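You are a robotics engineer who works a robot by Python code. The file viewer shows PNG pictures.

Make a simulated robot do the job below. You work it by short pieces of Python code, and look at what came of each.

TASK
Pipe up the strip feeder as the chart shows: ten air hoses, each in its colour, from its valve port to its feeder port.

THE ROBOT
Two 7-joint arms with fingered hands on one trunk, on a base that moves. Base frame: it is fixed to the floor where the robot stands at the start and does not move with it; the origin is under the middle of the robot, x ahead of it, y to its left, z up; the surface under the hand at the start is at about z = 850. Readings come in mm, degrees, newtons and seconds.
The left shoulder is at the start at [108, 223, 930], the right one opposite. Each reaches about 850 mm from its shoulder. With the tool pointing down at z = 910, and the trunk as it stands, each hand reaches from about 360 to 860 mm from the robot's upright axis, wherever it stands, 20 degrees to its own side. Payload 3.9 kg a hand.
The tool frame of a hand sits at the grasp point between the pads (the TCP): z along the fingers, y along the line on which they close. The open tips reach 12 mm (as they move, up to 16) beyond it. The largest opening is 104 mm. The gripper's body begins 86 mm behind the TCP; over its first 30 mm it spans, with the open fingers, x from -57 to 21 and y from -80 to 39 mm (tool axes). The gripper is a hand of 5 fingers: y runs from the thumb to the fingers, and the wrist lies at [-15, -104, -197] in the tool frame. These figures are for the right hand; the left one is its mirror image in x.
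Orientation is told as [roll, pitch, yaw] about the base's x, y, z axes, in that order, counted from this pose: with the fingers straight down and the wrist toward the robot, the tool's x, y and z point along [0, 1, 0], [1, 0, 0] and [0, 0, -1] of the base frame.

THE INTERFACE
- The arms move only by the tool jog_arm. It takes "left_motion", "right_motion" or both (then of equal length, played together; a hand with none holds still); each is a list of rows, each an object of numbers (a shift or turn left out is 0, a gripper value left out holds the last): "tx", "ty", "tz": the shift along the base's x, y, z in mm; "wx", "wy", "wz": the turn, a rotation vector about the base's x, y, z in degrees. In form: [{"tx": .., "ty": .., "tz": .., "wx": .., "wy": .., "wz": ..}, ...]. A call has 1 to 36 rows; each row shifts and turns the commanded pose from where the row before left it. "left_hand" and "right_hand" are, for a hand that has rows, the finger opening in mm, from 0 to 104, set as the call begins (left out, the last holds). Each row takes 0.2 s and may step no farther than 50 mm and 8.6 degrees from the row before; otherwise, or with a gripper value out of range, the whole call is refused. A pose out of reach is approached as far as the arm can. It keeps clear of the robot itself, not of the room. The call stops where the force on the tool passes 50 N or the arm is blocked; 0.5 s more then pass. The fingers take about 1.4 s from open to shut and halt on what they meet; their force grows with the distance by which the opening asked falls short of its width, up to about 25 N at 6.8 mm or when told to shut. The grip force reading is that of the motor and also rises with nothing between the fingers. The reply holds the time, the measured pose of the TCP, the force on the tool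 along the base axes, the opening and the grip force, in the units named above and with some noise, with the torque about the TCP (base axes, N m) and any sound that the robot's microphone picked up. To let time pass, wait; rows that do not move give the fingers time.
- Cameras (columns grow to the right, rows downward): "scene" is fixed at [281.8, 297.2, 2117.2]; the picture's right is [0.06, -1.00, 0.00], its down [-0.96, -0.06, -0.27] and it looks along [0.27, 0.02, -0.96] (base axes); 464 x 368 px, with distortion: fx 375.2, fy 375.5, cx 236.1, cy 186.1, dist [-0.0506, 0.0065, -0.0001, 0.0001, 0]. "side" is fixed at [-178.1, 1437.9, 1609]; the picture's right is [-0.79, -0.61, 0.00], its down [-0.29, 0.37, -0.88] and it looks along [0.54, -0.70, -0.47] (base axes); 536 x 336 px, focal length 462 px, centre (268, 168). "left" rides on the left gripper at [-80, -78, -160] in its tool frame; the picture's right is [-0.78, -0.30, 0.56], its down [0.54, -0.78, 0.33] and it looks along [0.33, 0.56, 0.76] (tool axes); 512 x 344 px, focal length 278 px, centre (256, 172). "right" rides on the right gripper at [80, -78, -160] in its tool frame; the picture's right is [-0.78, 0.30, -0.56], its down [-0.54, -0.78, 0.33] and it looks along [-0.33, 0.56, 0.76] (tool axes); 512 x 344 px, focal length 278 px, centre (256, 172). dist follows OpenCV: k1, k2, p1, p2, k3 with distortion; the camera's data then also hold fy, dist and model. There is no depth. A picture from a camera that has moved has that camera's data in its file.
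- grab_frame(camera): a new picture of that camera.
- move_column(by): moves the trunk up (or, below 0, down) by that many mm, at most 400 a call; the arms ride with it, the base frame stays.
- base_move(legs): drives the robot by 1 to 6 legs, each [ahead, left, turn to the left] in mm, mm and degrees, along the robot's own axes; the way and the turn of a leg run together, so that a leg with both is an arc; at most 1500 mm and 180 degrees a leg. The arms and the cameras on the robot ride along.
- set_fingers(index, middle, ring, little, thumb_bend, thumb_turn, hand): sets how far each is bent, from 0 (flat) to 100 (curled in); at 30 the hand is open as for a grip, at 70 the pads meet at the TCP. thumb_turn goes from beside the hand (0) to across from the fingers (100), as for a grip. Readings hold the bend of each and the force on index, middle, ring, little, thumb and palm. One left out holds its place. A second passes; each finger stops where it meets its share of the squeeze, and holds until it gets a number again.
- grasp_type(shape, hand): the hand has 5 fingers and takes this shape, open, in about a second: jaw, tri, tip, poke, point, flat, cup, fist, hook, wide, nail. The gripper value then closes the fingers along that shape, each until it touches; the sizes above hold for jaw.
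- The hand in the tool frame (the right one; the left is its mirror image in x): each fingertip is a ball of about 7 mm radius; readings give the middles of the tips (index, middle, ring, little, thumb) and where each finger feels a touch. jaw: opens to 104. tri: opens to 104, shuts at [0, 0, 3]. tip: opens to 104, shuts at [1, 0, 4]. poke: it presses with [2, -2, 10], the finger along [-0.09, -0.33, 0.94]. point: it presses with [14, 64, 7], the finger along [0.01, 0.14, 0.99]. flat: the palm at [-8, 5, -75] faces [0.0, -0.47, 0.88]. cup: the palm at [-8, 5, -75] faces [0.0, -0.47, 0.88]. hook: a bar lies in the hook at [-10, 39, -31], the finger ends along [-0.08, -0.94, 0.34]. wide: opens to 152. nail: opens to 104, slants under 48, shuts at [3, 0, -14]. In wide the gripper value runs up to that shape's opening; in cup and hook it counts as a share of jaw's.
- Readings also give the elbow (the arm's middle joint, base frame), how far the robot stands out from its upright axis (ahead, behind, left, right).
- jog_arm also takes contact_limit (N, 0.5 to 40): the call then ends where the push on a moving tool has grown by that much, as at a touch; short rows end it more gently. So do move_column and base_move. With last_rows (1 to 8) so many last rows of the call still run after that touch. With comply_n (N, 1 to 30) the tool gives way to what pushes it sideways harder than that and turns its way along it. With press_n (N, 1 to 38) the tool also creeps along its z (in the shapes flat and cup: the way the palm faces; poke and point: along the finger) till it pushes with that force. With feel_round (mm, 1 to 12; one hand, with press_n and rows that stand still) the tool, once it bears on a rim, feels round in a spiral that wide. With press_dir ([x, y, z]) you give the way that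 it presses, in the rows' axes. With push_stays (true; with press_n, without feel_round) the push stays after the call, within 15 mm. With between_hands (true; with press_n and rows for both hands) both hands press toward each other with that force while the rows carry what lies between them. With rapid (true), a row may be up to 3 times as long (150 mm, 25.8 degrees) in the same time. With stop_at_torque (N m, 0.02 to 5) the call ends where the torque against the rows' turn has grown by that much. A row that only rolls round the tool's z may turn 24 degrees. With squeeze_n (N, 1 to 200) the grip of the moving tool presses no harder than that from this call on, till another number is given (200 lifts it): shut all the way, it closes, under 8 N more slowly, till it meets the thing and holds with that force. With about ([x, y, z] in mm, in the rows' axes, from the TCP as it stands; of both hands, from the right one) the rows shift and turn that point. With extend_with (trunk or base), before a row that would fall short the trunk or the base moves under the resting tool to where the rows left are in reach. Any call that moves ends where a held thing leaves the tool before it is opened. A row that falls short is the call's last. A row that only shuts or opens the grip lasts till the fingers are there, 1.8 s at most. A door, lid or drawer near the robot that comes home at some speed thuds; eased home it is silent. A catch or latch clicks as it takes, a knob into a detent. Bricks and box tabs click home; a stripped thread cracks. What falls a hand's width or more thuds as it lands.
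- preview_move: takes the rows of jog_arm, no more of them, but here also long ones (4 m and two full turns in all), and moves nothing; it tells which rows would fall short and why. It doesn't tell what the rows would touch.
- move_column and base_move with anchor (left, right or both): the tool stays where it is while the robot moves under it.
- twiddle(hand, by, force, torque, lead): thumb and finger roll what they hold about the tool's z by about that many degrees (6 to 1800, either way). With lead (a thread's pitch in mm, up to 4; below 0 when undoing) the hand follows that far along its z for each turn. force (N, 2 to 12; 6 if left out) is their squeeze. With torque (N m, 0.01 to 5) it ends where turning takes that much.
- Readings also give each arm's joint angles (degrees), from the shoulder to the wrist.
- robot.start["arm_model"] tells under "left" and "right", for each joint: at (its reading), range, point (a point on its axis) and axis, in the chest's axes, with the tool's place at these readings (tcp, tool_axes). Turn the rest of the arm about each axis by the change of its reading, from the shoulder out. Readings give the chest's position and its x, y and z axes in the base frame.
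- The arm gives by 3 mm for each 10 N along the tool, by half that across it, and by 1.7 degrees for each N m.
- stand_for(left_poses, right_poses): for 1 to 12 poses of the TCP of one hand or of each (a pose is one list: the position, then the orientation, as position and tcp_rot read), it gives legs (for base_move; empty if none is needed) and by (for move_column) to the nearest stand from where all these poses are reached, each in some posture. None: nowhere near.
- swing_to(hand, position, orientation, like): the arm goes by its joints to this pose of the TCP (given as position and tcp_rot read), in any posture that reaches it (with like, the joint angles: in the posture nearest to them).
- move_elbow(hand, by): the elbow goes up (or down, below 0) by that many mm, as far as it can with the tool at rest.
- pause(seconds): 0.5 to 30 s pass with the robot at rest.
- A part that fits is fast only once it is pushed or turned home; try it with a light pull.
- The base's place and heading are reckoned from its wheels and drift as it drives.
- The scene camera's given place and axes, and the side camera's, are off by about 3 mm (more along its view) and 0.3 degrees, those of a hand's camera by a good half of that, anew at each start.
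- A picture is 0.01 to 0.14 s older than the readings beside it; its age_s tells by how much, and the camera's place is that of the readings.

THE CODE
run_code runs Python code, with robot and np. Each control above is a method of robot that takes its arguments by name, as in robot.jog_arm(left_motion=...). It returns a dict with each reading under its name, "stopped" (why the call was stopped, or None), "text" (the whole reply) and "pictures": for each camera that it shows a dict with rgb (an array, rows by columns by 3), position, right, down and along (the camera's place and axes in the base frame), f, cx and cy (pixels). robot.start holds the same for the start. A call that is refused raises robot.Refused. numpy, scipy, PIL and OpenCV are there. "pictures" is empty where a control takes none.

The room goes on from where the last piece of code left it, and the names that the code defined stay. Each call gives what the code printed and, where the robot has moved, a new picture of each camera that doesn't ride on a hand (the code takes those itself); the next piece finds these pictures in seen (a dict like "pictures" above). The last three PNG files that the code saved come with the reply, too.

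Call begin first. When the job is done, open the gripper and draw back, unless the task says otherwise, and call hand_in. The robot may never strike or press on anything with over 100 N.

Request:
begin()

```text
The code runs in /workdir/runs/start0.
clock: 0.0
left_position: [244.4, 277.2, 1123.7]
left_tcp_rot: [-0.1, 0.1, 0.1]
left_force: [-0.1, -0.4, 0.1]
left_torque: [0.01, -0.01, -0.01]
left_gripper_width: 103.7
left_gripper_force: 0.0
left_shape: jaw
left_bend: [30.0, 30.0, 30.0, 30.0, 30.0, 97.0]
left_finger forces: [0.1, 0.0, 0.1, 0.1, 0.0, 0.0]
left_fingertips: [[-6.4, 58.0, 3.4], [11.5, 58.5, 4.3], [28.0, 59.8, -0.4], [43.4, 57.3, -19.3], [-0.3, -59.1, 2.2]]
left_joint angles: [47.1, 125.2, 48.9, 108.7, -43.6, 106.5, -135.4]
left_elbow: [28.2, 481.0, 1114.6]
right_position: [434.8, 42.1, 1160.6]
right_tcp_rot: [0.0, 0.1, 0.0]
right_force: [-0.1, 0.3, 0.6]
right_torque: [-0.04, 0.01, -0.01]
right_gripper_width: 103.5
right_gripper_force: 0.0
right_shape: jaw
right_bend: [30.0, 30.0, 30.0, 30.0, 30.0, 97.0]
right_finger forces: [0.1, 0.1, 0.0, 0.0, 0.0, 0.1]
right_fingertips: [[6.2, 58.2, 3.2], [-12.4, 58.7, 3.9], [-28.4, 58.9, 0.0], [-43.3, 57.4, -18.8], [0.0, -59.0, 2.0]]
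right_joint angles: [159.7, 3.3, -68.3, 69.0, -85.6, 115.2, -110.9]
right_elbow: [316.4, -225.6, 1186.0]
trunk travel left (down, up): [-75.0, 316.0]
robot x, y, heading: [1.8, -1.0, -0.2]
stands out: [511.0, 453.0, 563.0, 297.0]
chest position: [71.7, 1.7, 942.1]
chest axes: [[0.9381, -0.0006, -0.3465], [0.0, 1.0, -0.0017], [0.3465, 0.0016, 0.9381]]
at 0 s; pictures: scene, side
```

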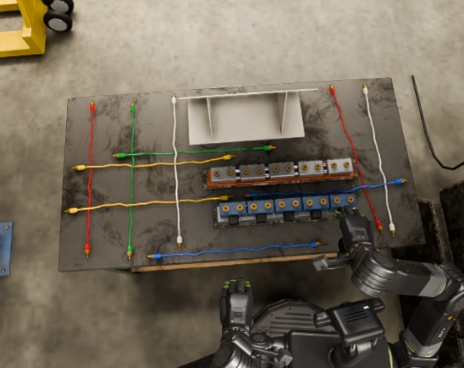

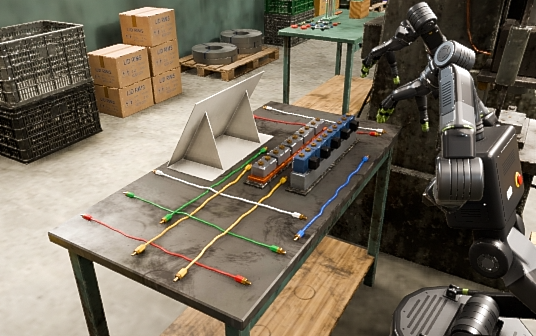

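```python
from PIL import Image
import cv2, time, json
print(robot.start.keys())
print(robot.start['arm_model'])
def save(p,name,s=2):
    im=Image.fromarray(p['rgb'] if isinstance(p,dict) else p)
    im=im.resize((int(im.width*s),int(im.height*s)),Image.LANCZOS); im.save(name)
P=robot.start['pictures']
save(P['scene'],'scene.png',3)
l=robot.grab_frame(camera='left'); r=robot.grab_frame(camera='right')
print(l.keys()); print(l['text'])
save(l['pictures']['left'],'l.png'); save(r['pictures']['right'],'r.png')
print({k:v for k,v in l['pictures']['left'].items() if k!='rgb'})
print({k:v for k,v in P['scene'].items() if k!='rgb'})
```

```text
dict_keys(['stopped', 'text', 'clock', 'left_position', 'left_tcp_rot', 'left_force', 'left_torque', 'left_gripper_width', 'left_gripper_force', 'left_shape', 'left_bend', 'left_finger forces', 'left_fingertips', 'left_joint angles', 'left_elbow', 'right_position', 'right_tcp_rot', 'right_force', 'right_torque', 'right_gripper_width', 'right_gripper_force', 'right_shape', 'right_bend', 'right_finger forces', 'right_fingertips', 'right_joint angles', 'right_elbow', 'trunk travel left (down, up)', 'robot x, y, heading', 'stands out', 'chest position', 'chest axes', 'pictures', 'arm_model'])
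{'left': {'at': [47.11, 125.21, 48.91, 108.67, -43.58, 106.48, -135.44], 'range': [[-66.0, 170.0], [-23.0, 147.0], [-147.0, 147.0], [2.0, 144.0], [-164.0, 164.0], [-115.0, 115.0], [-172.0, 172.0]], 'point': [[38.6, 152.0, 0.5], [38.6, 221.5, 0.7], [-3.0, 301.7, 39.3], [-100.2, 480.2, 147.5], [-95.6, 427.6, 231.0], [-68.6, 288.9, 380.4], [-22.4, 289.0, 350.7]], 'axis': [[0.0006, -1.0, -0.0016], [0.6797, -0.0008, 0.7335], [0.4234, -0.8162, -0.3932], [0.9059, 0.3792, 0.1884], [-0.1311, 0.6743, -0.7267], [0.3787, 0.7115, 0.5919], [-0.8413, -0.0018, 0.5405]], 'slides': [False, False, False, False, False, False, False], 'tcp': [97.7, 274.4, 231.6], 'tool_axes': [[-0.0007, 1.0, 0.0022], [0.938, -0.0001, 0.3467], [0.3467, 0.0023, -0.938]]}, 'right': {'at': [159.73, 3.32, -68.25, 69.04, -85.58, 115.18, -110.87], 'range': [[-66.0, 170.0], [-23.0, 147.0], [-147.0, 147.0], [2.0, 144.0], [-164.0, 164.0], [-115.0, 115.0], [-172.0, 172.0]], 'point': [[38.8, -155.1, 0.1], [38.8, -224.6, 0.0], [72.7, -230.4, 92.0], [145.2, -225.5, 310.5], [136.1, -151.5, 375.4], [98.2, 22.1, 478.8], [144.4, 22.2, 449.0]], 'axis': [[0.0006, -1.0, -0.0016], [0.9385, 0.0011, -0.3453], [0.3448, -0.0593, 0.9368], [-0.8789, -0.3709, 0.3], [-0.1845, 0.8443, 0.5031], [-0.5063, 0.3571, -0.7849], [0.8408, 0.0024, -0.5413]], 'slides': [False, False, False, False, False, False, False], 'tcp': [264.4, 37.7, 329.9], 'tool_axes': [[-0.0014, 1.0, 0.0021], [0.9383, 0.0006, 0.3457], [0.3457, 0.0025, -0.9383]]}}
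dict_keys(['stopped', 'text', 'taken', 'pictures'])
taken
{'position': array([ 167.9,  198. , 1285.2]), 'right': array([-0.2955, -0.7781, -0.5544]), 'down': array([-0.778 ,  0.5327, -0.333 ]), 'along': array([ 0.5544,  0.333 , -0.7628]), 'f': 277.8, 'cx': 256.0, 'cy': 172.0, 'age_s': 0.074}
{'position': array([ 281.8,  297.2, 2117.2]), 'right': array([ 0.0621, -0.9981,  0.    ]), 'down': array([-0.9599, -0.0597, -0.2741]), 'along': array([ 0.2736,  0.017 , -0.9617]), 'f': 375.2, 'cx': 236.1, 'cy': 186.1, 'fy': 375.5, 'dist': array([-0.0506,  0.0065, -0.0001,  0.0001,  0.    ]), 'model': 'radial', 'age_s': 0.08}
at 0 s; pictures: scene.png, l.png, r.png
```

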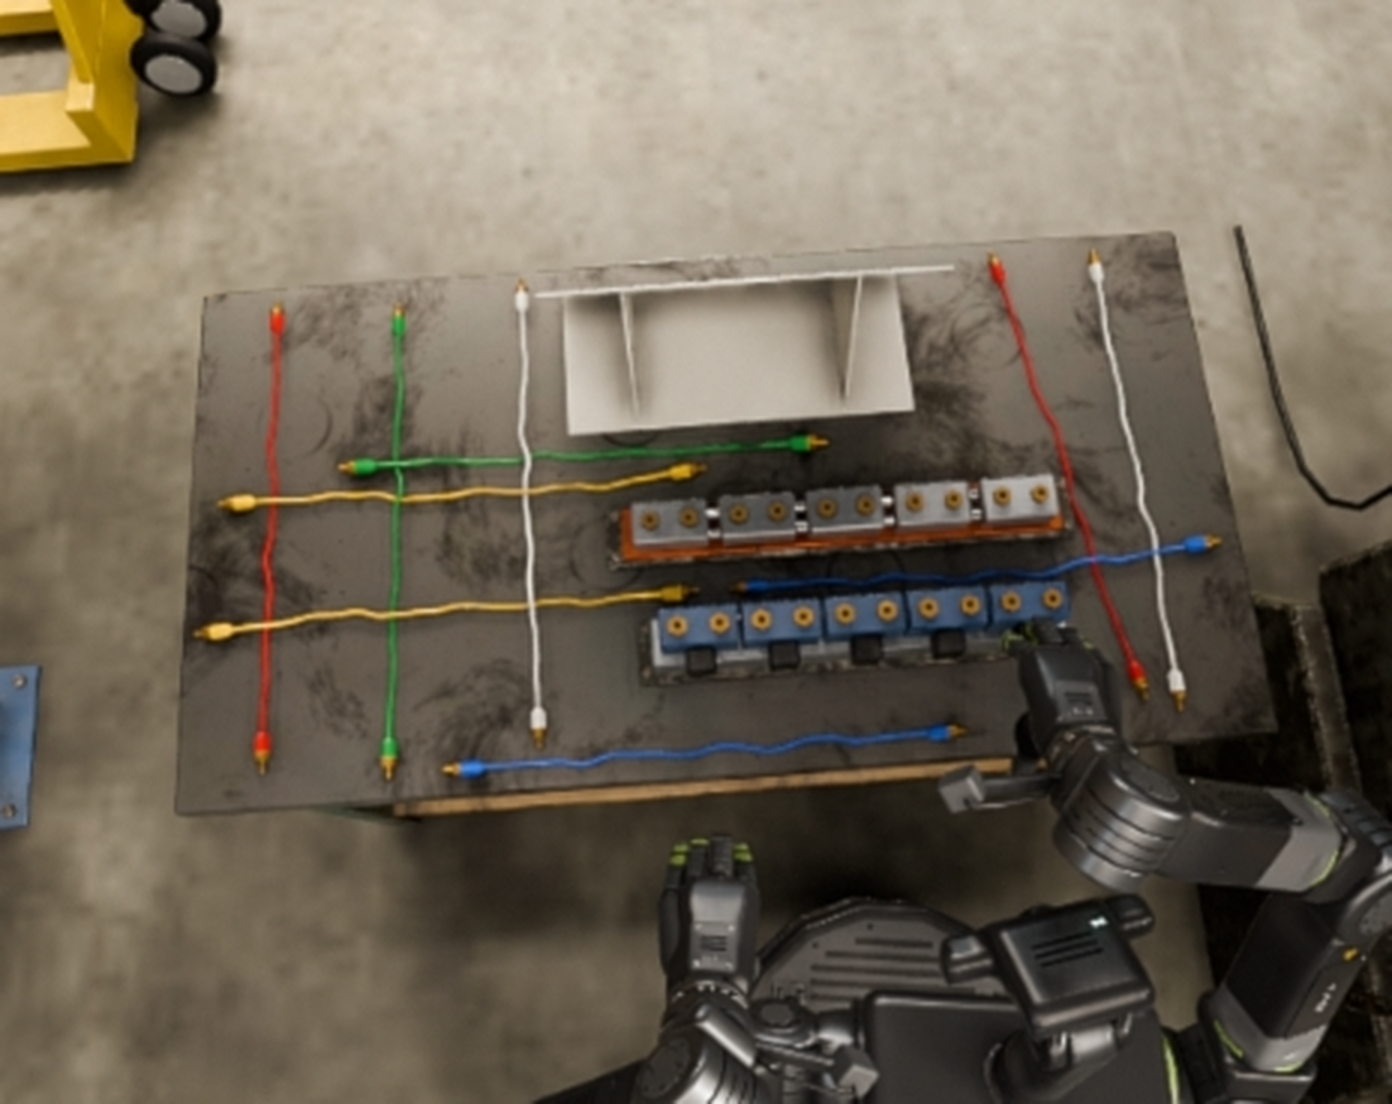

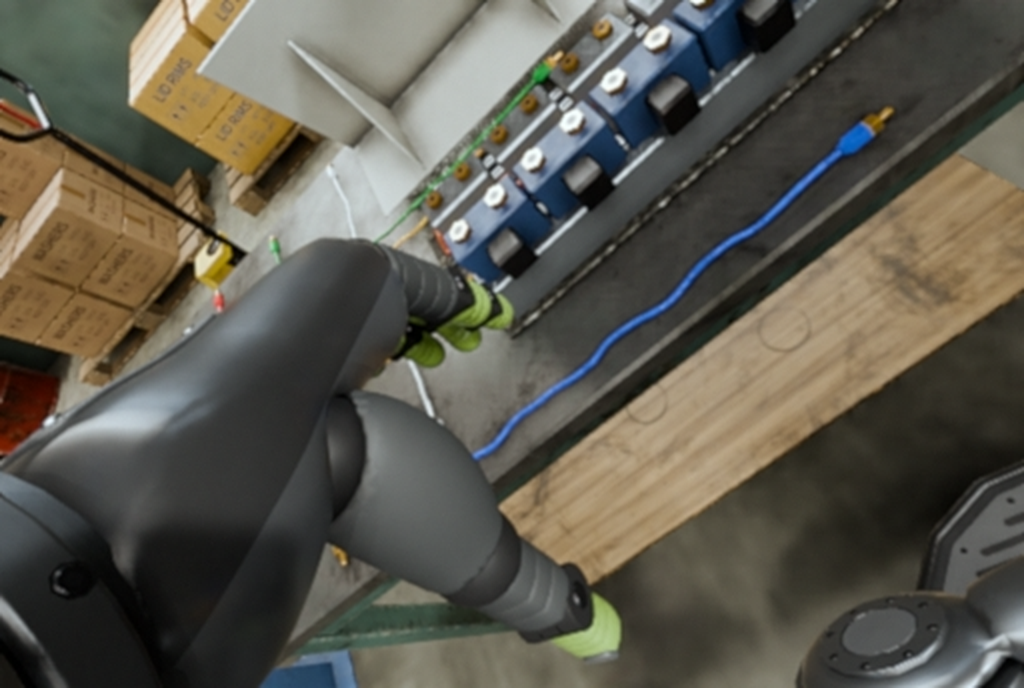

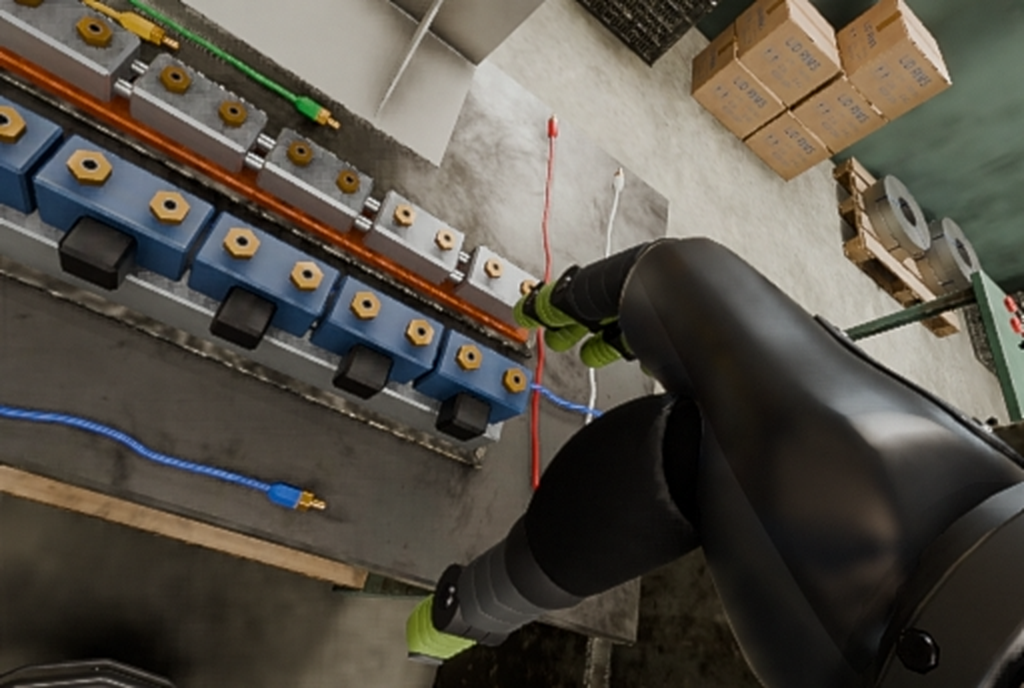

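```python
from scipy.spatial.transform import Rotation as Rot
np.set_printoptions(precision=1,suppress=True,linewidth=160)
def ray(p,u,v):
    fy=p.get('fy',p['f'])
    x=(u-p['cx'])/p['f']; y=(v-p['cy'])/fy
    if 'dist' in p and p['dist'] is not None:
        K=np.array([[p['f'],0,p['cx']],[0,fy,p['cy']],[0,0,1.]])
        x,y=cv2.undistortPoints(np.array([[[u,v]]],float),K,np.array(p['dist'],float))[0,0]
    d=np.array(p['along'])+x*np.array(p['right'])+y*np.array(p['down'])
    return np.array(p['position'],float),d/np.linalg.norm(d)
def onz(p,u,v,z):
    o,d=ray(p,u,v); return o+d*(z-o[2])/d[2]
def proj(p,X):
    X=np.atleast_2d(np.array(X,float))-p['position']
    z=X@p['along']; x=X@p['right']/z; y=X@p['down']/z
    if 'dist' in p and p['dist'] is not None:
        k=p['dist']; r2=x*x+y*y; f=1+k[0]*r2+k[1]*r2*r2
        x,y=x*f+2*k[2]*x*y+k[3]*(r2+2*x*x), y*f+k[2]*(r2+2*y*y)+2*k[3]*x*y
    return np.stack([p['cx']+p['f']*x,p['cy']+p.get('fy',p['f'])*y],1)
def tri(obs):
    A=np.zeros((3,3));b=np.zeros(3);L=[]
    for p,u,v in obs:
        o,d=ray(p,u,v);M=np.eye(3)-np.outer(d,d);A+=M;b+=M@o;L.append((M,o))
    X=np.linalg.solve(A,b)
    return X,[round(float(np.linalg.norm(M@(X-o))),1) for M,o in L]
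S=P['scene']
for n,(u,v) in dict(tFL=(205,297),tFR=(1172,232),tNR=(1276,730),tNL=(176,813),baseNL=(568,435),baseNR=(914,410),
   red1a=(277,318),red1b=(262,745),g1a=(398,322),g1b=(389,752),w1a=(521,300),w1b=(538,722),g2a=(362,467),g2b=(802,443),y1a=(240,502),y1b=(683,471),y2a=(218,631),y2b=(672,594),b1a=(472,768),b1b=(935,733),b2a=(757,587),b2b=(1197,544),r2a=(996,270),r2b=(1137,673),w2a=(1095,270),w2b=(1177,682)).items():
    print(n,onz(S,u/3-.33,v/3-.33,855))
L0=l['pictures']['left'];R0=r['pictures']['right']
print(tri([(S,1052/3-.33,598/3-.33),(R0,515/2,380/2)]))
print(tri([(S,845/3-.33,614/3-.33),(R0,241/2,242/2)]))
print(tri([(S,928/3-.33,607/3-.33),(R0,365/2,305/2)]))
print(tri([(S,677/3-.33,625/3-.33),(L0,460/2,232/2)]))
print(tri([(S,914/3-.33,502/3-.33),(R0,403/2,215/2)]))
print(tri([(S,539/3-.33,296/3-.33),(L0,198/2,70/2),(P['side'],194,103)]))
print(tri([(S,952/3-.33,268/3-.33),(P['side'],264,71)]))
save(P['side'],'side.png',3)
```

```text
tFL [945.6 978.3 855. ]
tFR [1115.4 -248.5  855. ]
tNR [ 480.2 -333.6  855. ]
tNL [312.  892.3 855. ]
baseNL [785.7 499.2 855. ]
baseNR [844.4  83.  855. ]
red1a [921.2 880.5 855. ]
red1b [393.2 807.8 855. ]
g1a [924.  726.6 855. ]
g1b [395.2 663.  855. ]
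w1a [963.2 576.  855. ]
w1b [439.6 499.6 855. ]
g2a [729.9 742.7 855. ]
g2b [792.8 217.3 855. ]
y1a [677.  883.2 855. ]
y1b [748.2 357.6 855. ]
y2a [519.6 881.3 855. ]
y2b [596.6 359.9 855. ]
b1a [383.9 567.9 855. ]
b1b [454.8  54.6 855. ]
b2a [611.  262.3 855. ]
b2b [ 695.4 -254.5  855. ]
r2a [1043.5  -19.4  855. ]
r2b [ 536.5 -176.4  855. ]
w2a [1052.5 -145.9  855. ]
w2b [ 528.8 -222.2  855. ]
(array([591.8, -49.6, 957. ]), [0.0, 0.0])
(array([556.7, 173.3, 969. ]), [1.7, 1.7])
(array([572.7,  84.8, 959.6]), [1.5, 1.5])
(array([536.3, 346.9, 964.2]), [0.1, 0.1])
(array([707.2,  92.3, 908.3]), [1.5, 1.5])
(array([ 831.6,  503.6, 1114.5]), [3.3, 0.8, 3.6])
(array([ 885.8,   89.7, 1113.9]), [0.7, 0.7])
at 0 s; pictures: side.png
```

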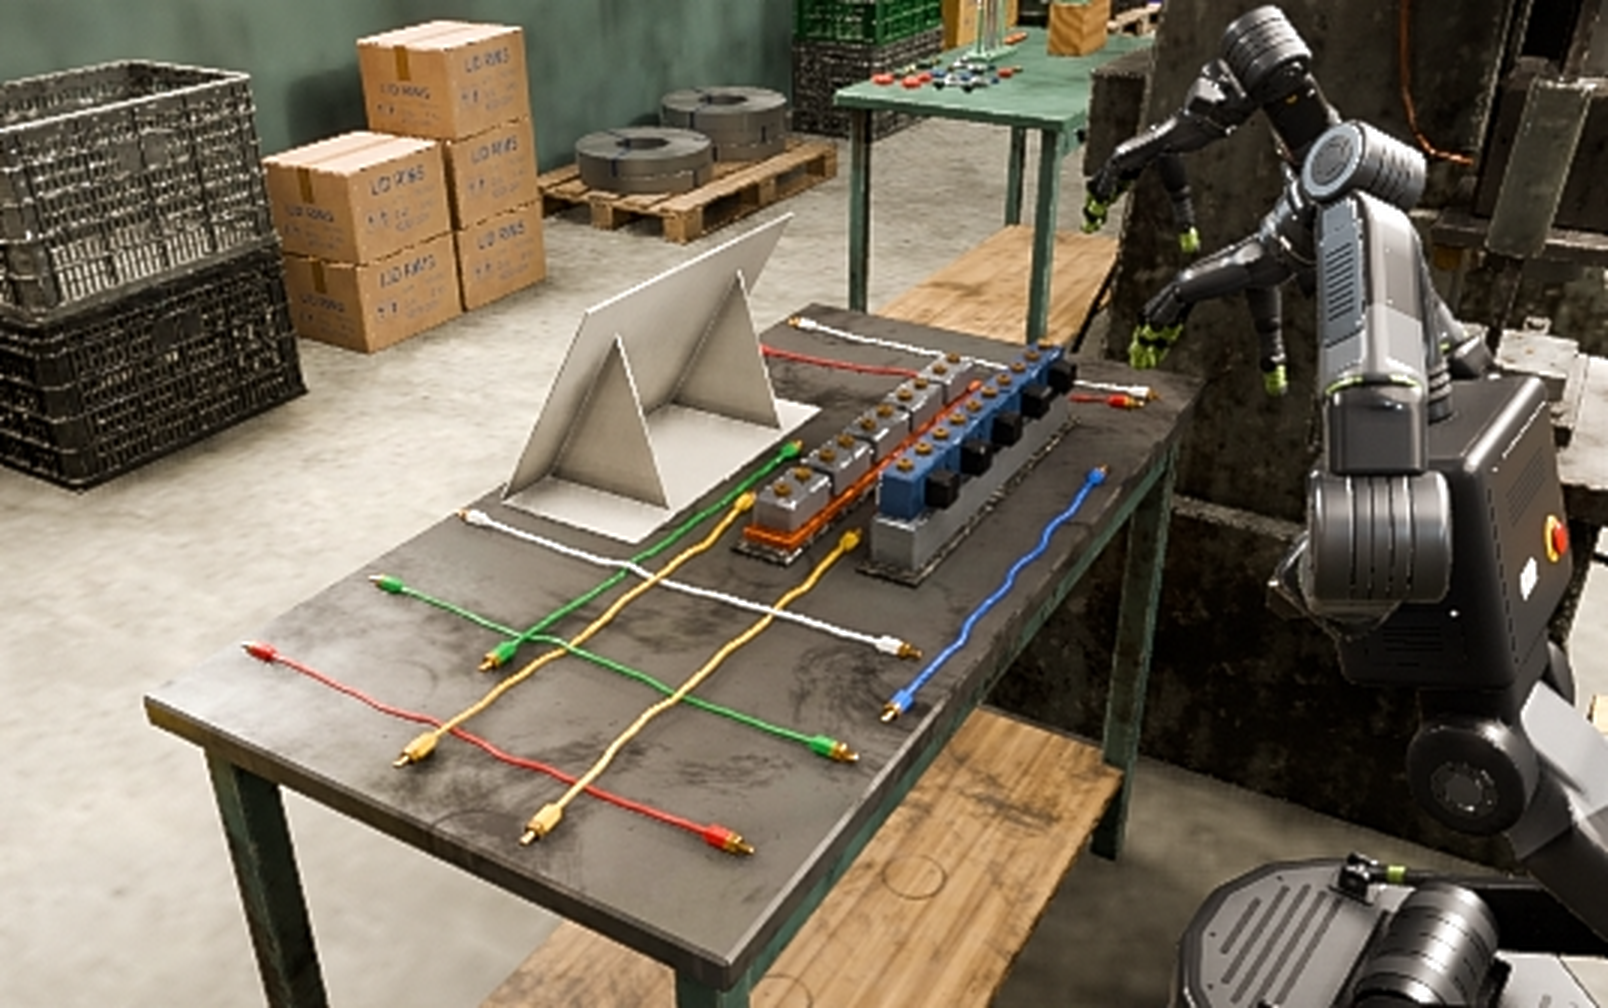

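```python
SD=P['side']
for n,(u,v,z) in dict(jack1=(135,162,30),jack2=(0,170,30),jack3=(215,70,90),blue1=(40,667,10),blue2=(28,826,10),cable=(1237,228,0),cable2=(1340,503,0),press1=(1255,597,0),press2=(1320,572,0),basefront=(870,900,300),baseL=(755,970,300)).items():
    print(n,onz(S,u/3,v/3,z))
for n,(u,v,z) in dict(crate1=(75,492,0),crate2=(305,390,0),box1=(368,352,0),box2=(545,280,0),pal=(680,243,0),leg=(1105,860,0),press=(1040,800,0),press2=(1480,870,0)).items():
    print(n,onz(SD,u/3,v/3,z))
print(robot.start['text'])
```

```text
jack1 [1697.4 1643.1   30. ]
jack2 [1664.8 1945.1   30. ]
jack3 [1897.4 1477.2   90. ]
blue1 [ 583.7 1607.5   10. ]
blue2 [ 286.2 1565.4   10. ]
cable [1698.7 -764.3    0. ]
cable2 [1078.7 -929.1    0. ]
press1 [ 872.  -739.6    0. ]
press2 [ 931.1 -874.7    0. ]
basefront [263.9  44.4 300. ]
baseL [150.  217.4 300. ]
crate1 [3169.8  114.5    0. ]
crate2 [3272.2 -626.8   -0. ]
box1 [3375.5 -926.    -0. ]
box2 [ 3451.  -1740.5     0. ]
pal [ 3364.8 -2359.1     0. ]
leg [ 504.3 -264.4   -0. ]
press [ 665.3 -332.4    0. ]
press2 [   2.8 -622.7    0. ]
clock: 0.0
left_position: [244.4, 277.2, 1123.7]
left_tcp_rot: [-0.1, 0.1, 0.1]
left_force: [-0.1, -0.4, 0.1]
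left_torque: [0.01, -0.01, -0.01]
left_gripper_width: 103.7
left_gripper_force: 0.0
left_shape: jaw
left_bend: [30.0, 30.0, 30.0, 30.0, 30.0, 97.0]
left_finger forces: [0.1, 0.0, 0.1, 0.1, 0.0, 0.0]
left_fingertips: [[-6.4, 58.0, 3.4], [11.5, 58.5, 4.3], [28.0, 59.8, -0.4], [43.4, 57.3, -19.3], [-0.3, -59.1, 2.2]]
left_joint angles: [47.1, 125.2, 48.9, 108.7, -43.6, 106.5, -135.4]
left_elbow: [28.2, 481.0, 1114.6]
right_position: [434.8, 42.1, 1160.6]
right_tcp_rot: [0.0, 0.1, 0.0]
right_force: [-0.1, 0.3, 0.6]
right_torque: [-0.04, 0.01, -0.01]
right_gripper_width: 103.5
right_gripper_force: 0.0
right_shape: jaw
right_bend: [30.0, 30.0, 30.0, 30.0, 30.0, 97.0]
right_finger forces: [0.1, 0.1, 0.0, 0.0, 0.0, 0.1]
right_fingertips: [[6.2, 58.2, 3.2], [-12.4, 58.7, 3.9], [-28.4, 58.9, 0.0], [-43.3, 57.4, -18.8], [0.0, -59.0, 2.0]]
right_joint angles: [159.7, 3.3, -68.3, 69.0, -85.6, 115.2, -110.9]
right_elbow: [316.4, -225.6, 1186.0]
trunk travel left (down, up): [-75.0, 316.0]
robot x, y, heading: [1.8, -1.0, -0.2]
stands out: [511.0, 453.0, 563.0, 297.0]
chest position: [71.7, 1.7, 942.1]
chest axes: [[0.9381, -0.0006, -0.3465], [0.0, 1.0, -0.0017], [0.3465, 0.0016, 0.9381]]
at 0 s; pictures: none, as the robot has not moved
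```

```python
RZ0=np.array([[0,1,0],[1,0,0],[0,0,-1.]]).T
def R_of(rpy): return Rot.from_euler('xyz',rpy,degrees=True).as_matrix()@RZ0
def rpy_of(R): return Rot.from_matrix(R@RZ0.T).as_euler('xyz',degrees=True)
def rot(ax,deg):
    ax={'x':[1,0,0],'y':[0,1,0],'z':[0,0,1]}.get(ax,ax) if isinstance(ax,str) else ax
    ax=np.array(ax,float); return Rot.from_rotvec(ax/np.linalg.norm(ax)*np.radians(deg)).as_matrix()
ST=dict(robot.start)
def upd(r):
    global ST
    for k,v in r.items():
        if k!='pictures': ST[k]=v
    return r
def pose(h): return np.array(ST[h+'_position'],float),R_of(ST[h+'_tcp_rot'])
def mkrows(p0,R0,p1,R1,step=40,ang=7.5,nmin=1):
    d=np.array(p1,float)-p0; w=np.degrees(Rot.from_matrix(R1@R0.T).as_rotvec())
    n=max(nmin,int(np.ceil(np.linalg.norm(d)/step)),int(np.ceil(np.linalg.norm(w)/ang)))
    return [dict(tx=d[0]/n,ty=d[1]/n,tz=d[2]/n,wx=w[0]/n,wy=w[1]/n,wz=w[2]/n) for i in range(n)]
def brief(h):
    print(h,'t',ST['clock'],'p',ST[h+'_position'],'rpy',ST[h+'_tcp_rot'],'F',ST[h+'_force'],'w',ST[h+'_gripper_width'],'gf',ST[h+'_gripper_force'],'q',ST[h+'_joint angles'],'stop',ST.get('stopped'))
def goto(h,p=None,R=None,step=40,ang=7.5,grip=None,quiet=False,**kw):
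    p0,R0=pose(h)
    p=p0 if p is None else np.array(p,float); R=R0 if R is None else R
    rows=mkrows(p0,R0,p,R,step,ang)
    for i in range(0,len(rows),36):
        a={h+'_motion':rows[i:i+36]}
        if grip is not None: a[h+'_hand']=grip
        r=upd(robot.jog_arm(**a,**kw))
        if r['stopped']: break
    p1,R1=pose(h); e=np.linalg.norm(p1-p); ea=np.degrees(Rot.from_matrix(R1@R.T).magnitude())
    if not quiet or r['stopped'] or e>4 or ea>2: brief(h); print('   err %.1f mm %.1f deg'%(e,ea))
    return r
def prev(h,p,R):
    p0,R0=pose(h)
    r=robot.preview_move(**{h+'_motion':mkrows(p0,R0,p,R,45,8)[:36]}); return r['text']
def cam(h):
    return robot.grab_frame(camera=h)['pictures'][h]
Rt=rot('z',50)@rot('y',-40)@RZ0
print(prev('left',[330,450,1200],Rt))
```

```text
every row is in reach
left fingertips at the last pose, as now bent (base frame): [[363.0, 481.0, 1236.0], [351.0, 493.0, 1236.0], [337.0, 503.0, 1240.0], [316.0, 501.0, 1253.0], [301.0, 416.0, 1162.0]]
at 0 s; pictures: scene, side
```

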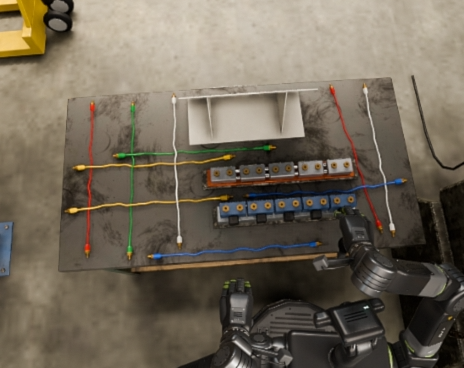

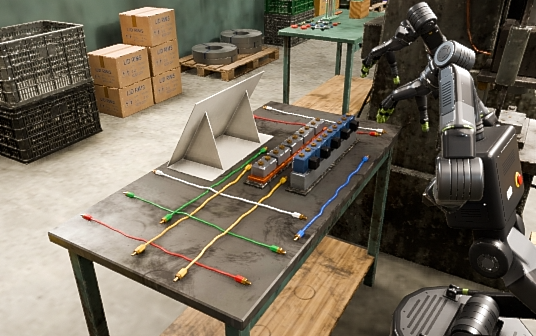

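```python
def virt(p,target=None,f=500,W=1000,H=700,up=(0,0,1),al=None):
    a=np.array(p['along']) if target is None else np.array(target,float)-p['position']
    if al is not None: a=np.array(al,float)
    a=a/np.linalg.norm(a); r=np.cross(a,up); r/=np.linalg.norm(r); d=np.cross(a,r)
    u,v=np.meshgrid(np.arange(W),np.arange(H))
    D=a+((u-W/2)/f)[...,None]*r+((v-H/2)/f)[...,None]*d
    X=p['position']+D.reshape(-1,3)*100
    uv=proj(p,X).reshape(H,W,2).astype(np.float32)
    uv[(D@p['along'])<0.05]=-100
    im=cv2.remap(p['rgb'],uv[...,0],uv[...,1],cv2.INTER_CUBIC)
    return dict(rgb=im,position=p['position'],right=r,down=d,along=a,f=f,cx=W/2,cy=H/2)
Rt=rot('z',50)@rot('y',-20)@RZ0
goto('left',[330,450,1200],Rt)
c1=cam('left'); v1=virt(c1,f=400,W=1000,H=900); save(v1,'a.png',1)
print(c1['along'])
```

```text
left t 2.9 p [329.4, 450.0, 1200.8] rpy [0.2, -20.2, 49.8] F [0.2, 0.0, 0.7] w 103.7 gf 0.0 q [48.7, 137.5, 25.5, 97.3, -82.2, 101.9, -126.5] stop None
   err 1.0 mm 0.3 deg
[ 0.2  0.8 -0.5]
at 3 s; pictures: scene, side, a.png
```

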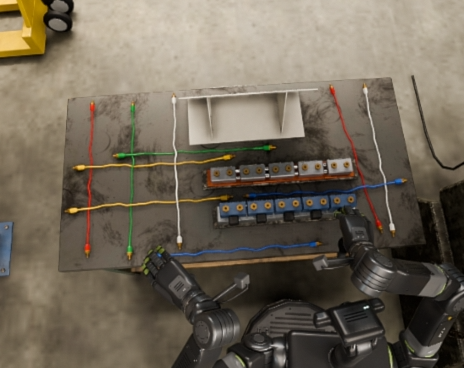

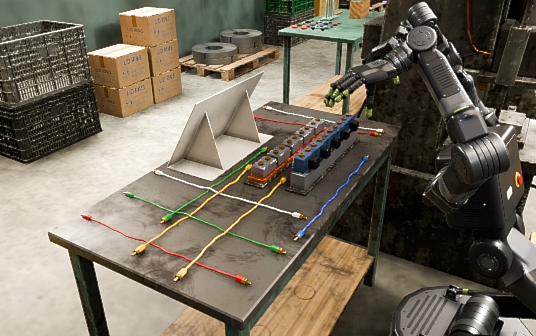

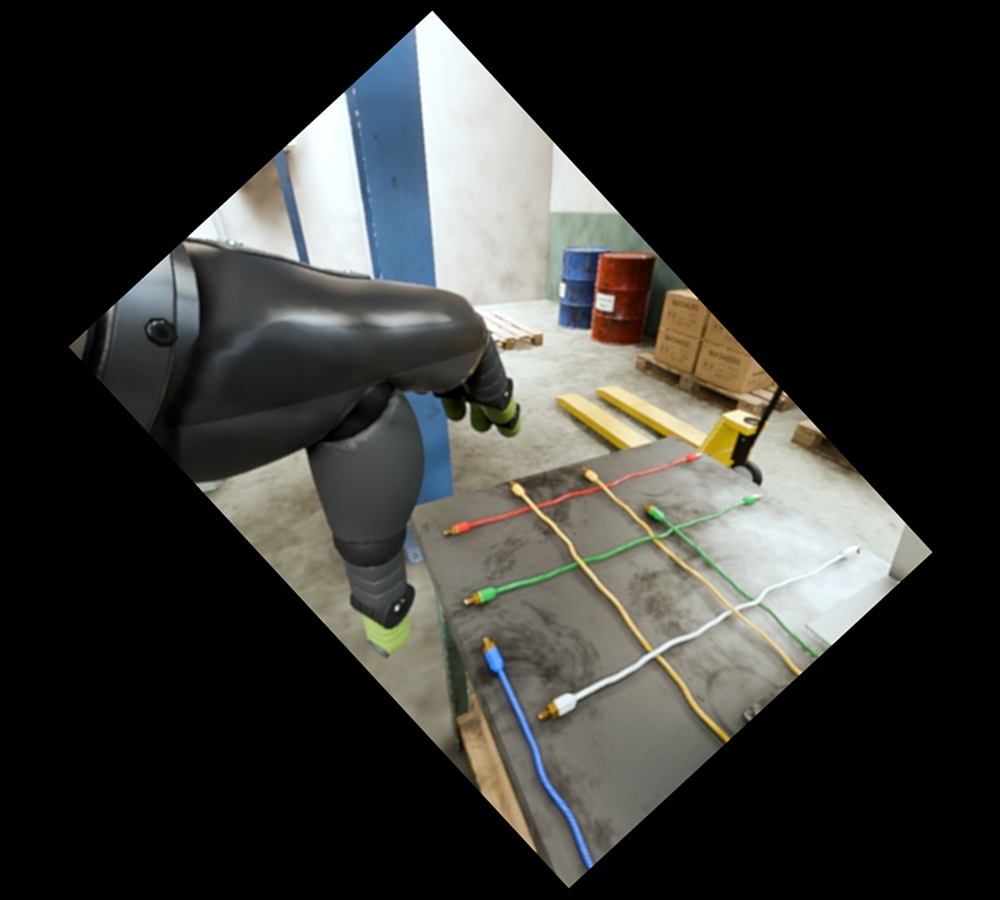

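```python
TR=[]
def trunk():
    t=(ST['trunk travel left (down, up)'],ST['chest position'],round(np.degrees(np.arcsin(-ST['chest axes'][0][2])),1),ST['stands out'],ST['robot x, y, heading']);TR.append(t);print(t)
trunk()
for b in (100,100,110):
    upd(robot.move_column(by=b)); trunk()
brief('left');brief('right')
print(ST['text'])
```

```text
([-75.0, 316.0], [71.6, 1.6, 942.3], np.float64(20.3), [511.0, 453.0, 524.0, 297.0], [1.8, -1.0, -0.2])
([-175.0, 216.0], [19.8, 1.5, 1056.5], np.float64(9.7), [511.0, 424.0, 525.0, 296.0], [1.9, -1.0, -0.2])
([-275.0, 116.0], [-15.2, 2.1, 1159.5], np.float64(2.9), [511.0, 382.0, 525.0, 290.0], [1.8, -1.0, -0.2])
([-385.0, 6.0], [-29.2, 3.2, 1271.0], np.float64(0.0), [511.0, 306.0, 525.0, 287.0], [1.8, -1.0, -0.2])
left t 8.5 p [328.6, 449.8, 1510.1] rpy [-0.1, -19.9, 50.0] F [0.1, 0.1, 0.4] w 103.7 gf 0.2 q [18.1, 145.7, 15.4, 95.9, -78.7, 83.8, -120.0] stop None
right t 8.5 p [434.6, 41.8, 1469.4] rpy [0.0, -0.1, 0.0] F [-0.2, 0.1, 0.4] w 103.5 gf 0.1 q [134.5, 2.2, -77.6, 60.3, -89.9, 104.5, -121.1] stop None
clock: 8.5
left_position: [328.6, 449.8, 1510.1]
left_tcp_rot: [-0.1, -19.9, 50.0]
left_force: [0.1, 0.1, 0.4]
left_torque: [0.0, 0.02, 0.02]
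left_gripper_width: 103.7
left_gripper_force: 0.2
left_shape: jaw
left_bend: [30.0, 30.0, 30.0, 30.0, 30.0, 97.0]
left_finger forces: [0.0, 0.0, 0.0, 0.1, 0.0, 0.0]
left_fingertips: [[-6.4, 58.0, 3.4], [11.5, 58.5, 4.3], [28.0, 59.8, -0.4], [43.4, 57.3, -19.3], [-0.3, -59.1, 2.2]]
left_joint angles: [18.1, 145.7, 15.4, 95.9, -78.7, 83.8, -120.0]
left_elbow: [-57.1, 402.6, 1537.2]
right_position: [434.6, 41.8, 1469.4]
right_tcp_rot: [0.0, -0.1, 0.0]
right_force: [-0.2, 0.1, 0.4]
right_torque: [0.02, 0.01, -0.01]
right_gripper_width: 103.5
right_gripper_force: 0.1
right_shape: jaw
right_bend: [30.0, 30.0, 30.0, 30.0, 30.0, 97.0]
right_finger forces: [0.0, 0.0, 0.1, 0.0, 0.0, 0.0]
right_fingertips: [[6.2, 58.2, 3.2], [-12.4, 58.7, 3.9], [-28.4, 58.9, 0.0], [-43.3, 57.4, -18.8], [0.0, -59.0, 2.0]]
right_joint angles: [134.5, 2.2, -77.6, 60.3, -89.9, 104.5, -121.1]
right_elbow: [238.3, -215.7, 1503.1]
trunk travel left (down, up): [-385.0, 6.0]
robot x, y, heading: [1.8, -1.0, -0.2]
stands out: [511.0, 306.0, 525.0, 287.0]
chest position: [-29.2, 3.2, 1271.0]
chest axes: [[1.0, 0.0, -0.0007], [0.0, 1.0, -0.0017], [0.0007, 0.0017, 1.0]]
at 8 s; pictures: scene, side
```

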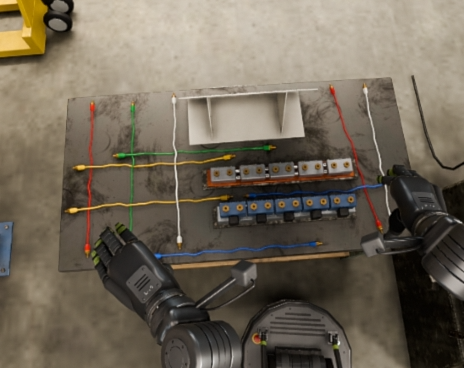

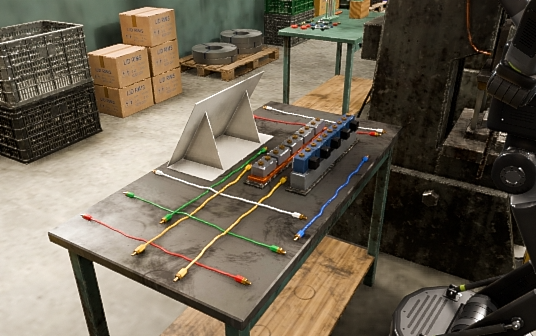

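```python
AM=robot.start['arm_model']
def _rv(a,t):
    a=np.asarray(a,float);a=a/np.linalg.norm(a);K=np.array([[0,-a[2],a[1]],[a[2],0,-a[0]],[-a[1],a[0],0]])
    return np.eye(3)+np.sin(t)*K+(1-np.cos(t))*K@K
def orth(M):
    u,s,vt=np.linalg.svd(M);return u@vt
def fk(h,q,full=False):
    m=AM[h];R=np.eye(3);t=np.zeros(3);pts=[];axs=[]
    for i in range(7):
        p=np.array(m['point'][i]);a=np.array(m['axis'][i]);pts.append(R@p+t);axs.append(R@a)
        Ri=_rv(a,np.radians(q[i]-m['at'][i])); t=R@(p-Ri@p)+t; R=R@Ri
    X=R@np.array(m['tcp'])+t; Rt=R@orth(np.array(m['tool_axes']).T)
    return (X,Rt,np.array(pts),np.array(axs)) if full else (X,Rt)
def chest_now(): return np.array(ST['chest position'],float),orth(np.array(ST['chest axes']).T)
_TT=np.array([[-75,125,855,29.5],[0,70,942,20.3],[100,18,1056,9.7],[200,-17,1159,2.9],[310,-31,1271,0]])
def chest_at(x,y,hd,up):
    cx,cz,tl=[np.interp(up,_TT[:,0],_TT[:,k]) for k in (1,2,3)]
    Rz=rot('z',hd); return np.array([x,y,0])+Rz@np.array([cx,2.7,cz]),Rz@rot('y',tl)
def ik(h,p,R,ch,q0,it=60,mid=0.02):
    c,Rc=ch; pl=Rc.T@(np.array(p,float)-c); Rl=Rc.T@R
    lim=np.array(AM[h]['range']); q=np.array(q0,float)
    for k in range(it):
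        X,Rt,pts,axs=fk(h,q,True)
        e=np.r_[(pl-X)/300,Rot.from_matrix(Rl@Rt.T).as_rotvec()]
        if np.linalg.norm(e)<1e-3 and (mid==0 or k>it*0.6): break
        J=np.vstack([np.cross(axs,X-pts).T/300,axs.T])
        Jp=J.T@np.linalg.inv(J@J.T+1e-3*np.eye(6))
        dq=Jp@e
        if mid and k<it*0.6:
            s=(q-lim.mean(1))/(np.ptp(lim,axis=1)/2); dq+=(np.eye(7)-Jp@J)@(-0.3*s**5)
        n=np.abs(dq).max()
        if n>0.4: dq*=0.4/n
        q=np.clip(q+np.degrees(dq),lim[:,0],lim[:,1])
    X,Rt=fk(h,q); err=np.linalg.norm(pl-X)+5*np.degrees(Rot.from_matrix(Rl@Rt.T).magnitude())
    return q,err,float(np.min(np.minimum(q-lim[:,0],lim[:,1]-q)))
def ikbest(h,p,R,ch,n=8,seed=0,allsol=False):
    rs=np.random.RandomState(seed);lim=np.array(AM[h]['range']);out=[]
    for i in range(n):
        q0=rs.uniform(lim[:,0]*0.7+lim[:,1]*0.3,lim[:,0]*0.3+lim[:,1]*0.7) if i>1 else ([60,60,0,70,0,30,-90] if i==0 else ST[h+'_joint angles'])
        q,e,m=ik(h,p,R,ch,q0)
        if e<3: out.append((round(m,1),q))
    out.sort(key=lambda a:-a[0])
    return out if allsol else (out[0] if out else None)
for h in ('left','right'):
    c,Rc=chest_now();X,Rt=fk(h,ST[h+'_joint angles']);print(c+Rc@X,rpy_of(Rc@Rt),ST[h+'_position'])
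CAMT={'left':dict(p=np.array([-80,-78,-160.]),R=orth(np.array([[-0.78,-0.30,0.56],[0.54,-0.78,0.33],[0.33,0.56,0.76]]).T)),
      'right':dict(p=np.array([80,-78,-160.]),R=orth(np.array([[-0.78,0.30,-0.56],[-0.54,-0.78,0.33],[-0.33,0.56,0.76]]).T))}
def tool_for_cam(h,cpos,target,spin):
    a=np.array(target,float)-cpos;a/=np.linalg.norm(a)
    r=np.cross(a,[0,0,1.]);r/=np.linalg.norm(r);d=np.cross(a,r)
    Rc=np.stack([r,d,a],1)@rot('z',spin); Rt=Rc@CAMT[h]['R'].T
    return np.array(cpos)-Rt@CAMT[h]['p'],Rt
def cam_for_tool(h,p,R):
    Rc=R@CAMT[h]['R'];return dict(position=np.array(p)+R@CAMT[h]['p'],right=Rc[:,0],down=Rc[:,1],along=Rc[:,2],f=277.8,cx=256,cy=172)
t0=time.time()
for hd in (-60,-80):
  ch=chest_at(70,350,hd,250)
  for cp in ([1000,330,1290],[980,330,1350]):
    for spin in range(-180,180,30):
        p,R=tool_for_cam('left',np.array(cp,float),[905,300,1000],spin)
        s=ikbest('left',p,R,ch,4)
        if s: print(hd,cp,spin,p,rpy_of(R),s)
print(time.time()-t0)
```

```text
[ 326.7  449.5 1512.7] [ -0.1 -20.   50.1] [328.6, 449.8, 1510.1]
[ 433.7   41.4 1470.3] [ 0.  -0.3  0.1] [434.6, 41.8, 1469.4]
-80 [1000, 330, 1290] 150 [ 920.7  282.8 1118. ] [-2.9 44.1 81.8] (22.8, array([ -3.6, 106.5, -19.6,  24.8, -54. ,  92.1, -81.9]))
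-80 [980, 330, 1350] -180 [ 909.   297.5 1171.1] [-16.9  45.8  47.2] (20.7, array([   8.7,  108.4,  -22.3,   22.7,  -55.8,   93.9, -109.8]))
-80 [980, 330, 1350] 120 [ 939.   278.2 1166.4] [ -7.9  34.9 111.8] (15.7, array([-25.3, 114.5, -10.7,  17.7, -52.1,  96.3, -49. ]))
-80 [980, 330, 1350] 150 [ 921.5  283.8 1169.6] [-10.1  41.3  81.2] (27.0, array([  7. , 114.3, -30.8,  35.2, -54.1,  88. , -73.1]))
14.880342960357666
at 8 s; pictures: none, as the robot has not moved
```

```python
r=upd(robot.base_move(legs=[[55,350,0],[0,0,-80]]))
print(r['stopped']);trunk();brief('left');brief('right')
```

```text
None
([-385.0, 7.0], [52.0, 381.4, 1269.6], np.float64(0.0), [510.0, 306.0, 524.0, 287.0], [55.4, 350.3, -79.5])
left t 14.4 p [557.2, 111.6, 1511.7] rpy [0.1, -19.9, -29.6] F [-0.4, 0.0, 0.0] w 103.7 gf 0.0 q [18.0, 145.8, 15.5, 95.8, -78.7, 83.8, -120.2] stop None
right t 14.4 p [176.5, -68.0, 1469.5] rpy [0.1, -0.2, -79.3] F [0.4, 0.4, -0.3] w 103.5 gf 0.0 q [134.6, 2.1, -77.5, 60.1, -89.8, 104.6, -121.1] stop None
at 14 s; pictures: scene, side
```

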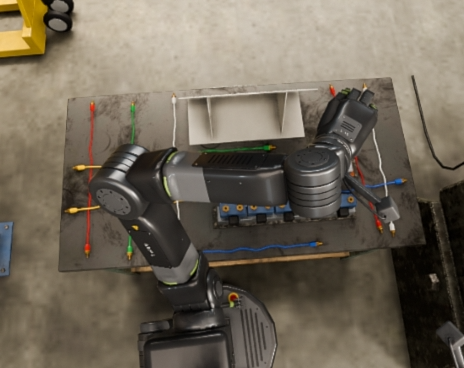

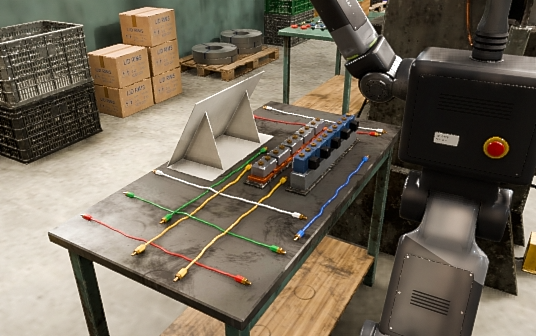

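```python
def handpts(h):
    s=1 if h=='right' else -1
    pts=[[s*x,y,z] for x in (-58,24) for y in (-68,74) for z in (-129,11)]
    return np.array(pts+[[s*80,-78,-160]],float)
ch=chest_now()
for cp in ([970,350,1400],[960,350,1450],[990,350,1360]):
    for spin in (120,135,150,165,180):
        p,R=tool_for_cam('left',np.array(cp,float),[905,300,1000],spin)
        s=ikbest('left',p,R,ch,4)
        if s: print(cp,spin,p,rpy_of(R),s,'minz',(p+handpts('left')@R.T)[:,2].min().round())
```

```text
[970, 350, 1400] 135 [ 939.   290.8 1216.6] [-10.1  37.8 111.6] (14.1, array([-31.9, 108.7,  27.5,  16.1, -84.6,  96.9, -47.1])) minz 1155.0
[970, 350, 1400] 150 [ 929.8  292.4 1217.9] [-11.7  40.6  95.9] (27.9, array([ -4.4, 111.9, -20.1,  31.1, -59.3,  87.1, -57.5])) minz 1153.0
[970, 350, 1400] 165 [ 921.3  296.2 1218.8] [-14.3  42.9  79.5] (30.0, array([  8.5, 111.3, -27.8,  35. , -59.8,  85. , -72. ])) minz 1150.0
[970, 350, 1400] 180 [ 914.   302.1 1219.3] [-17.7  44.5  62.4] (29.7, array([ 14. , 109.9, -30.6,  32.8, -57.8,  85.3, -89.6])) minz 1147.0
[960, 350, 1450] 150 [ 929.9  294.  1265.5] [-14.1  39.4  99. ] (23.0, array([-11.5, 116.2, -16.2,  25. , -57.3,  91.2, -55.5])) minz 1199.0
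[960, 350, 1450] 165 [ 921.1  297.1 1266.2] [-16.2  41.2  82.9] (27.1, array([  2.1, 115.7, -23.8,  32. , -58.4,  87.9, -68.3])) minz 1197.0
[960, 350, 1450] 180 [ 913.3  302.4 1266.6] [-19.   42.5  66.2] (27.6, array([  8.5, 114.7, -27. ,  31.7, -56.7,  87.4, -84.8])) minz 1195.0
[990, 350, 1360] 150 [ 932.9  291.8 1182.7] [-7.4 42.4 91.6] (16.6, array([-20.9, 106.5,  -2.3,  18.6, -59. ,  90.2, -70.9])) minz 1119.0
[990, 350, 1360] 165 [ 925.   296.8 1183.9] [-10.7  45.6  74.9] (18.4, array([ -8.8, 104.1,  -6.1,  20.4, -62.5,  89.8, -86. ])) minz 1116.0
[990, 350, 1360] 180 [ 918.5  303.5 1184.5] [-15.4  47.9  57. ] (5.3, array([ -28.2,  102.4,   24.6,    7.3,  -69.9,   94.1, -108. ])) minz 1112.0
at 14 s; pictures: none, as the robot has not moved
```

```python
p,R=tool_for_cam('left',np.array([970,350,1400.]),[905,300,1000],165)
print(prev('left',[800,280,1380],R))
goto('left',[800,280,1380],R)
goto('left',p+[0,0,50],R)
c=cam('left');save(c,'a.png',2)
```

```text
every row is in reach
left fingertips at the last pose, as now bent (base frame): [[815.0, 319.0, 1339.0], [799.0, 319.0, 1335.0], [782.0, 322.0, 1334.0], [764.0, 334.0, 1347.0], [794.0, 235.0, 1419.0]]
left t 19.4 p [800.1, 278.8, 1379.4] rpy [-14.0, 42.8, 79.7] F [-0.8, 0.3, 0.4] w 103.7 gf 0.0 q [25.5, 127.5, -19.6, 59.2, -66.0, 102.8, -52.3] stop None
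   err 1.3 mm 0.2 deg
left t 21.1 p [921.0, 297.4, 1272.4] rpy [-14.4, 42.9, 79.3] F [-0.7, 0.0, -0.2] w 103.7 gf 0.0 q [-4.6, 112.8, -8.7, 22.4, -64.5, 94.1, -76.9] stop None
   err 3.8 mm 0.1 deg
at 21 s; pictures: scene, side, a.png
```

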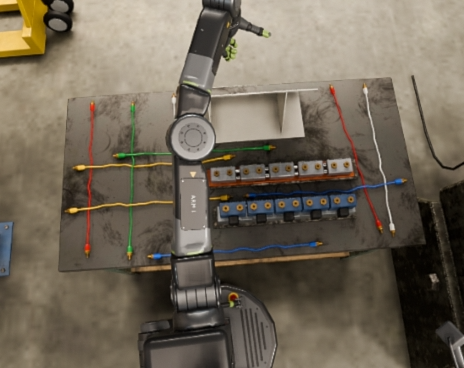

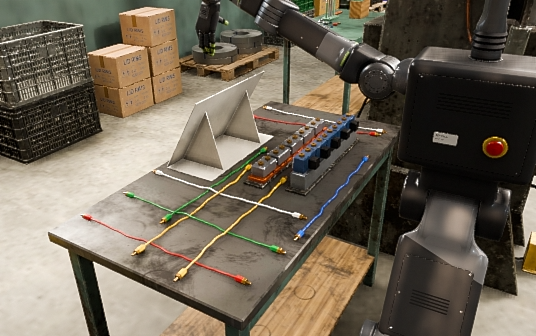

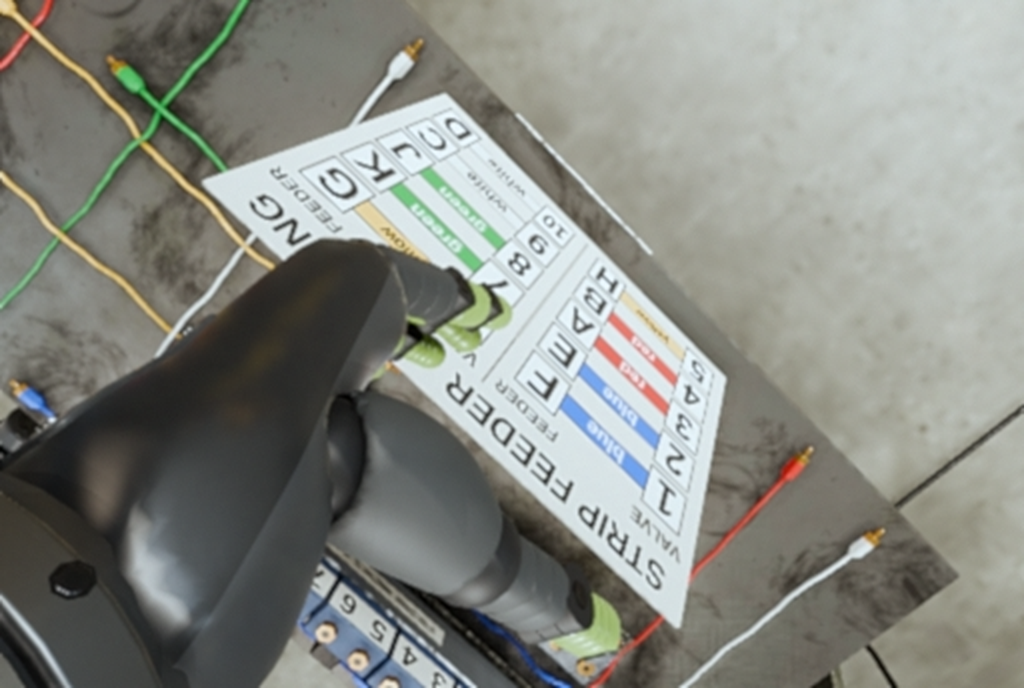

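```python
def plane_img(p,O,U,V,W,H,s):
    u,v=np.meshgrid(np.arange(int(W*s)),np.arange(int(H*s)))
    X=np.array(O,float)+(u/s)[...,None]*np.array(U)+(v/s)[...,None]*np.array(V)
    uv=proj(p,X.reshape(-1,3)).reshape(u.shape+(2,)).astype(np.float32)
    uv[((X-p['position'])@p['along'])<1]=-100
    return cv2.remap(p['rgb'],uv[...,0],uv[...,1],cv2.INTER_CUBIC)
cA=c
p0,R0=pose('left')
goto('left',p0+[-10,110,-20],R0)
cB=cam('left')
def chart(c,corners):
    M=cv2.getPerspectiveTransform(np.float32(corners),np.float32([[20,20],[860,20],[860,590],[20,590]]))
    return cv2.warpPerspective(c['rgb'],M,(880,610),flags=cv2.INTER_CUBIC)
save(chart(cA,np.array([[680,628],[203,182],[446,93],[726,378]])/2),'a.png',1)
save(np.ascontiguousarray(cB['rgb'][::-1,::-1]),'b.png',2)
```

```text
left t 22.5 p [911.4, 407.7, 1249.3] rpy [-14.4, 42.9, 79.3] F [0.2, 0.0, -0.2] w 103.7 gf 0.1 q [36.7, 114.3, -40.9, 34.3, -72.5, 93.4, -80.8] stop None
   err 3.1 mm 0.0 deg
at 22 s; pictures: scene, side, a.png, b.png
```

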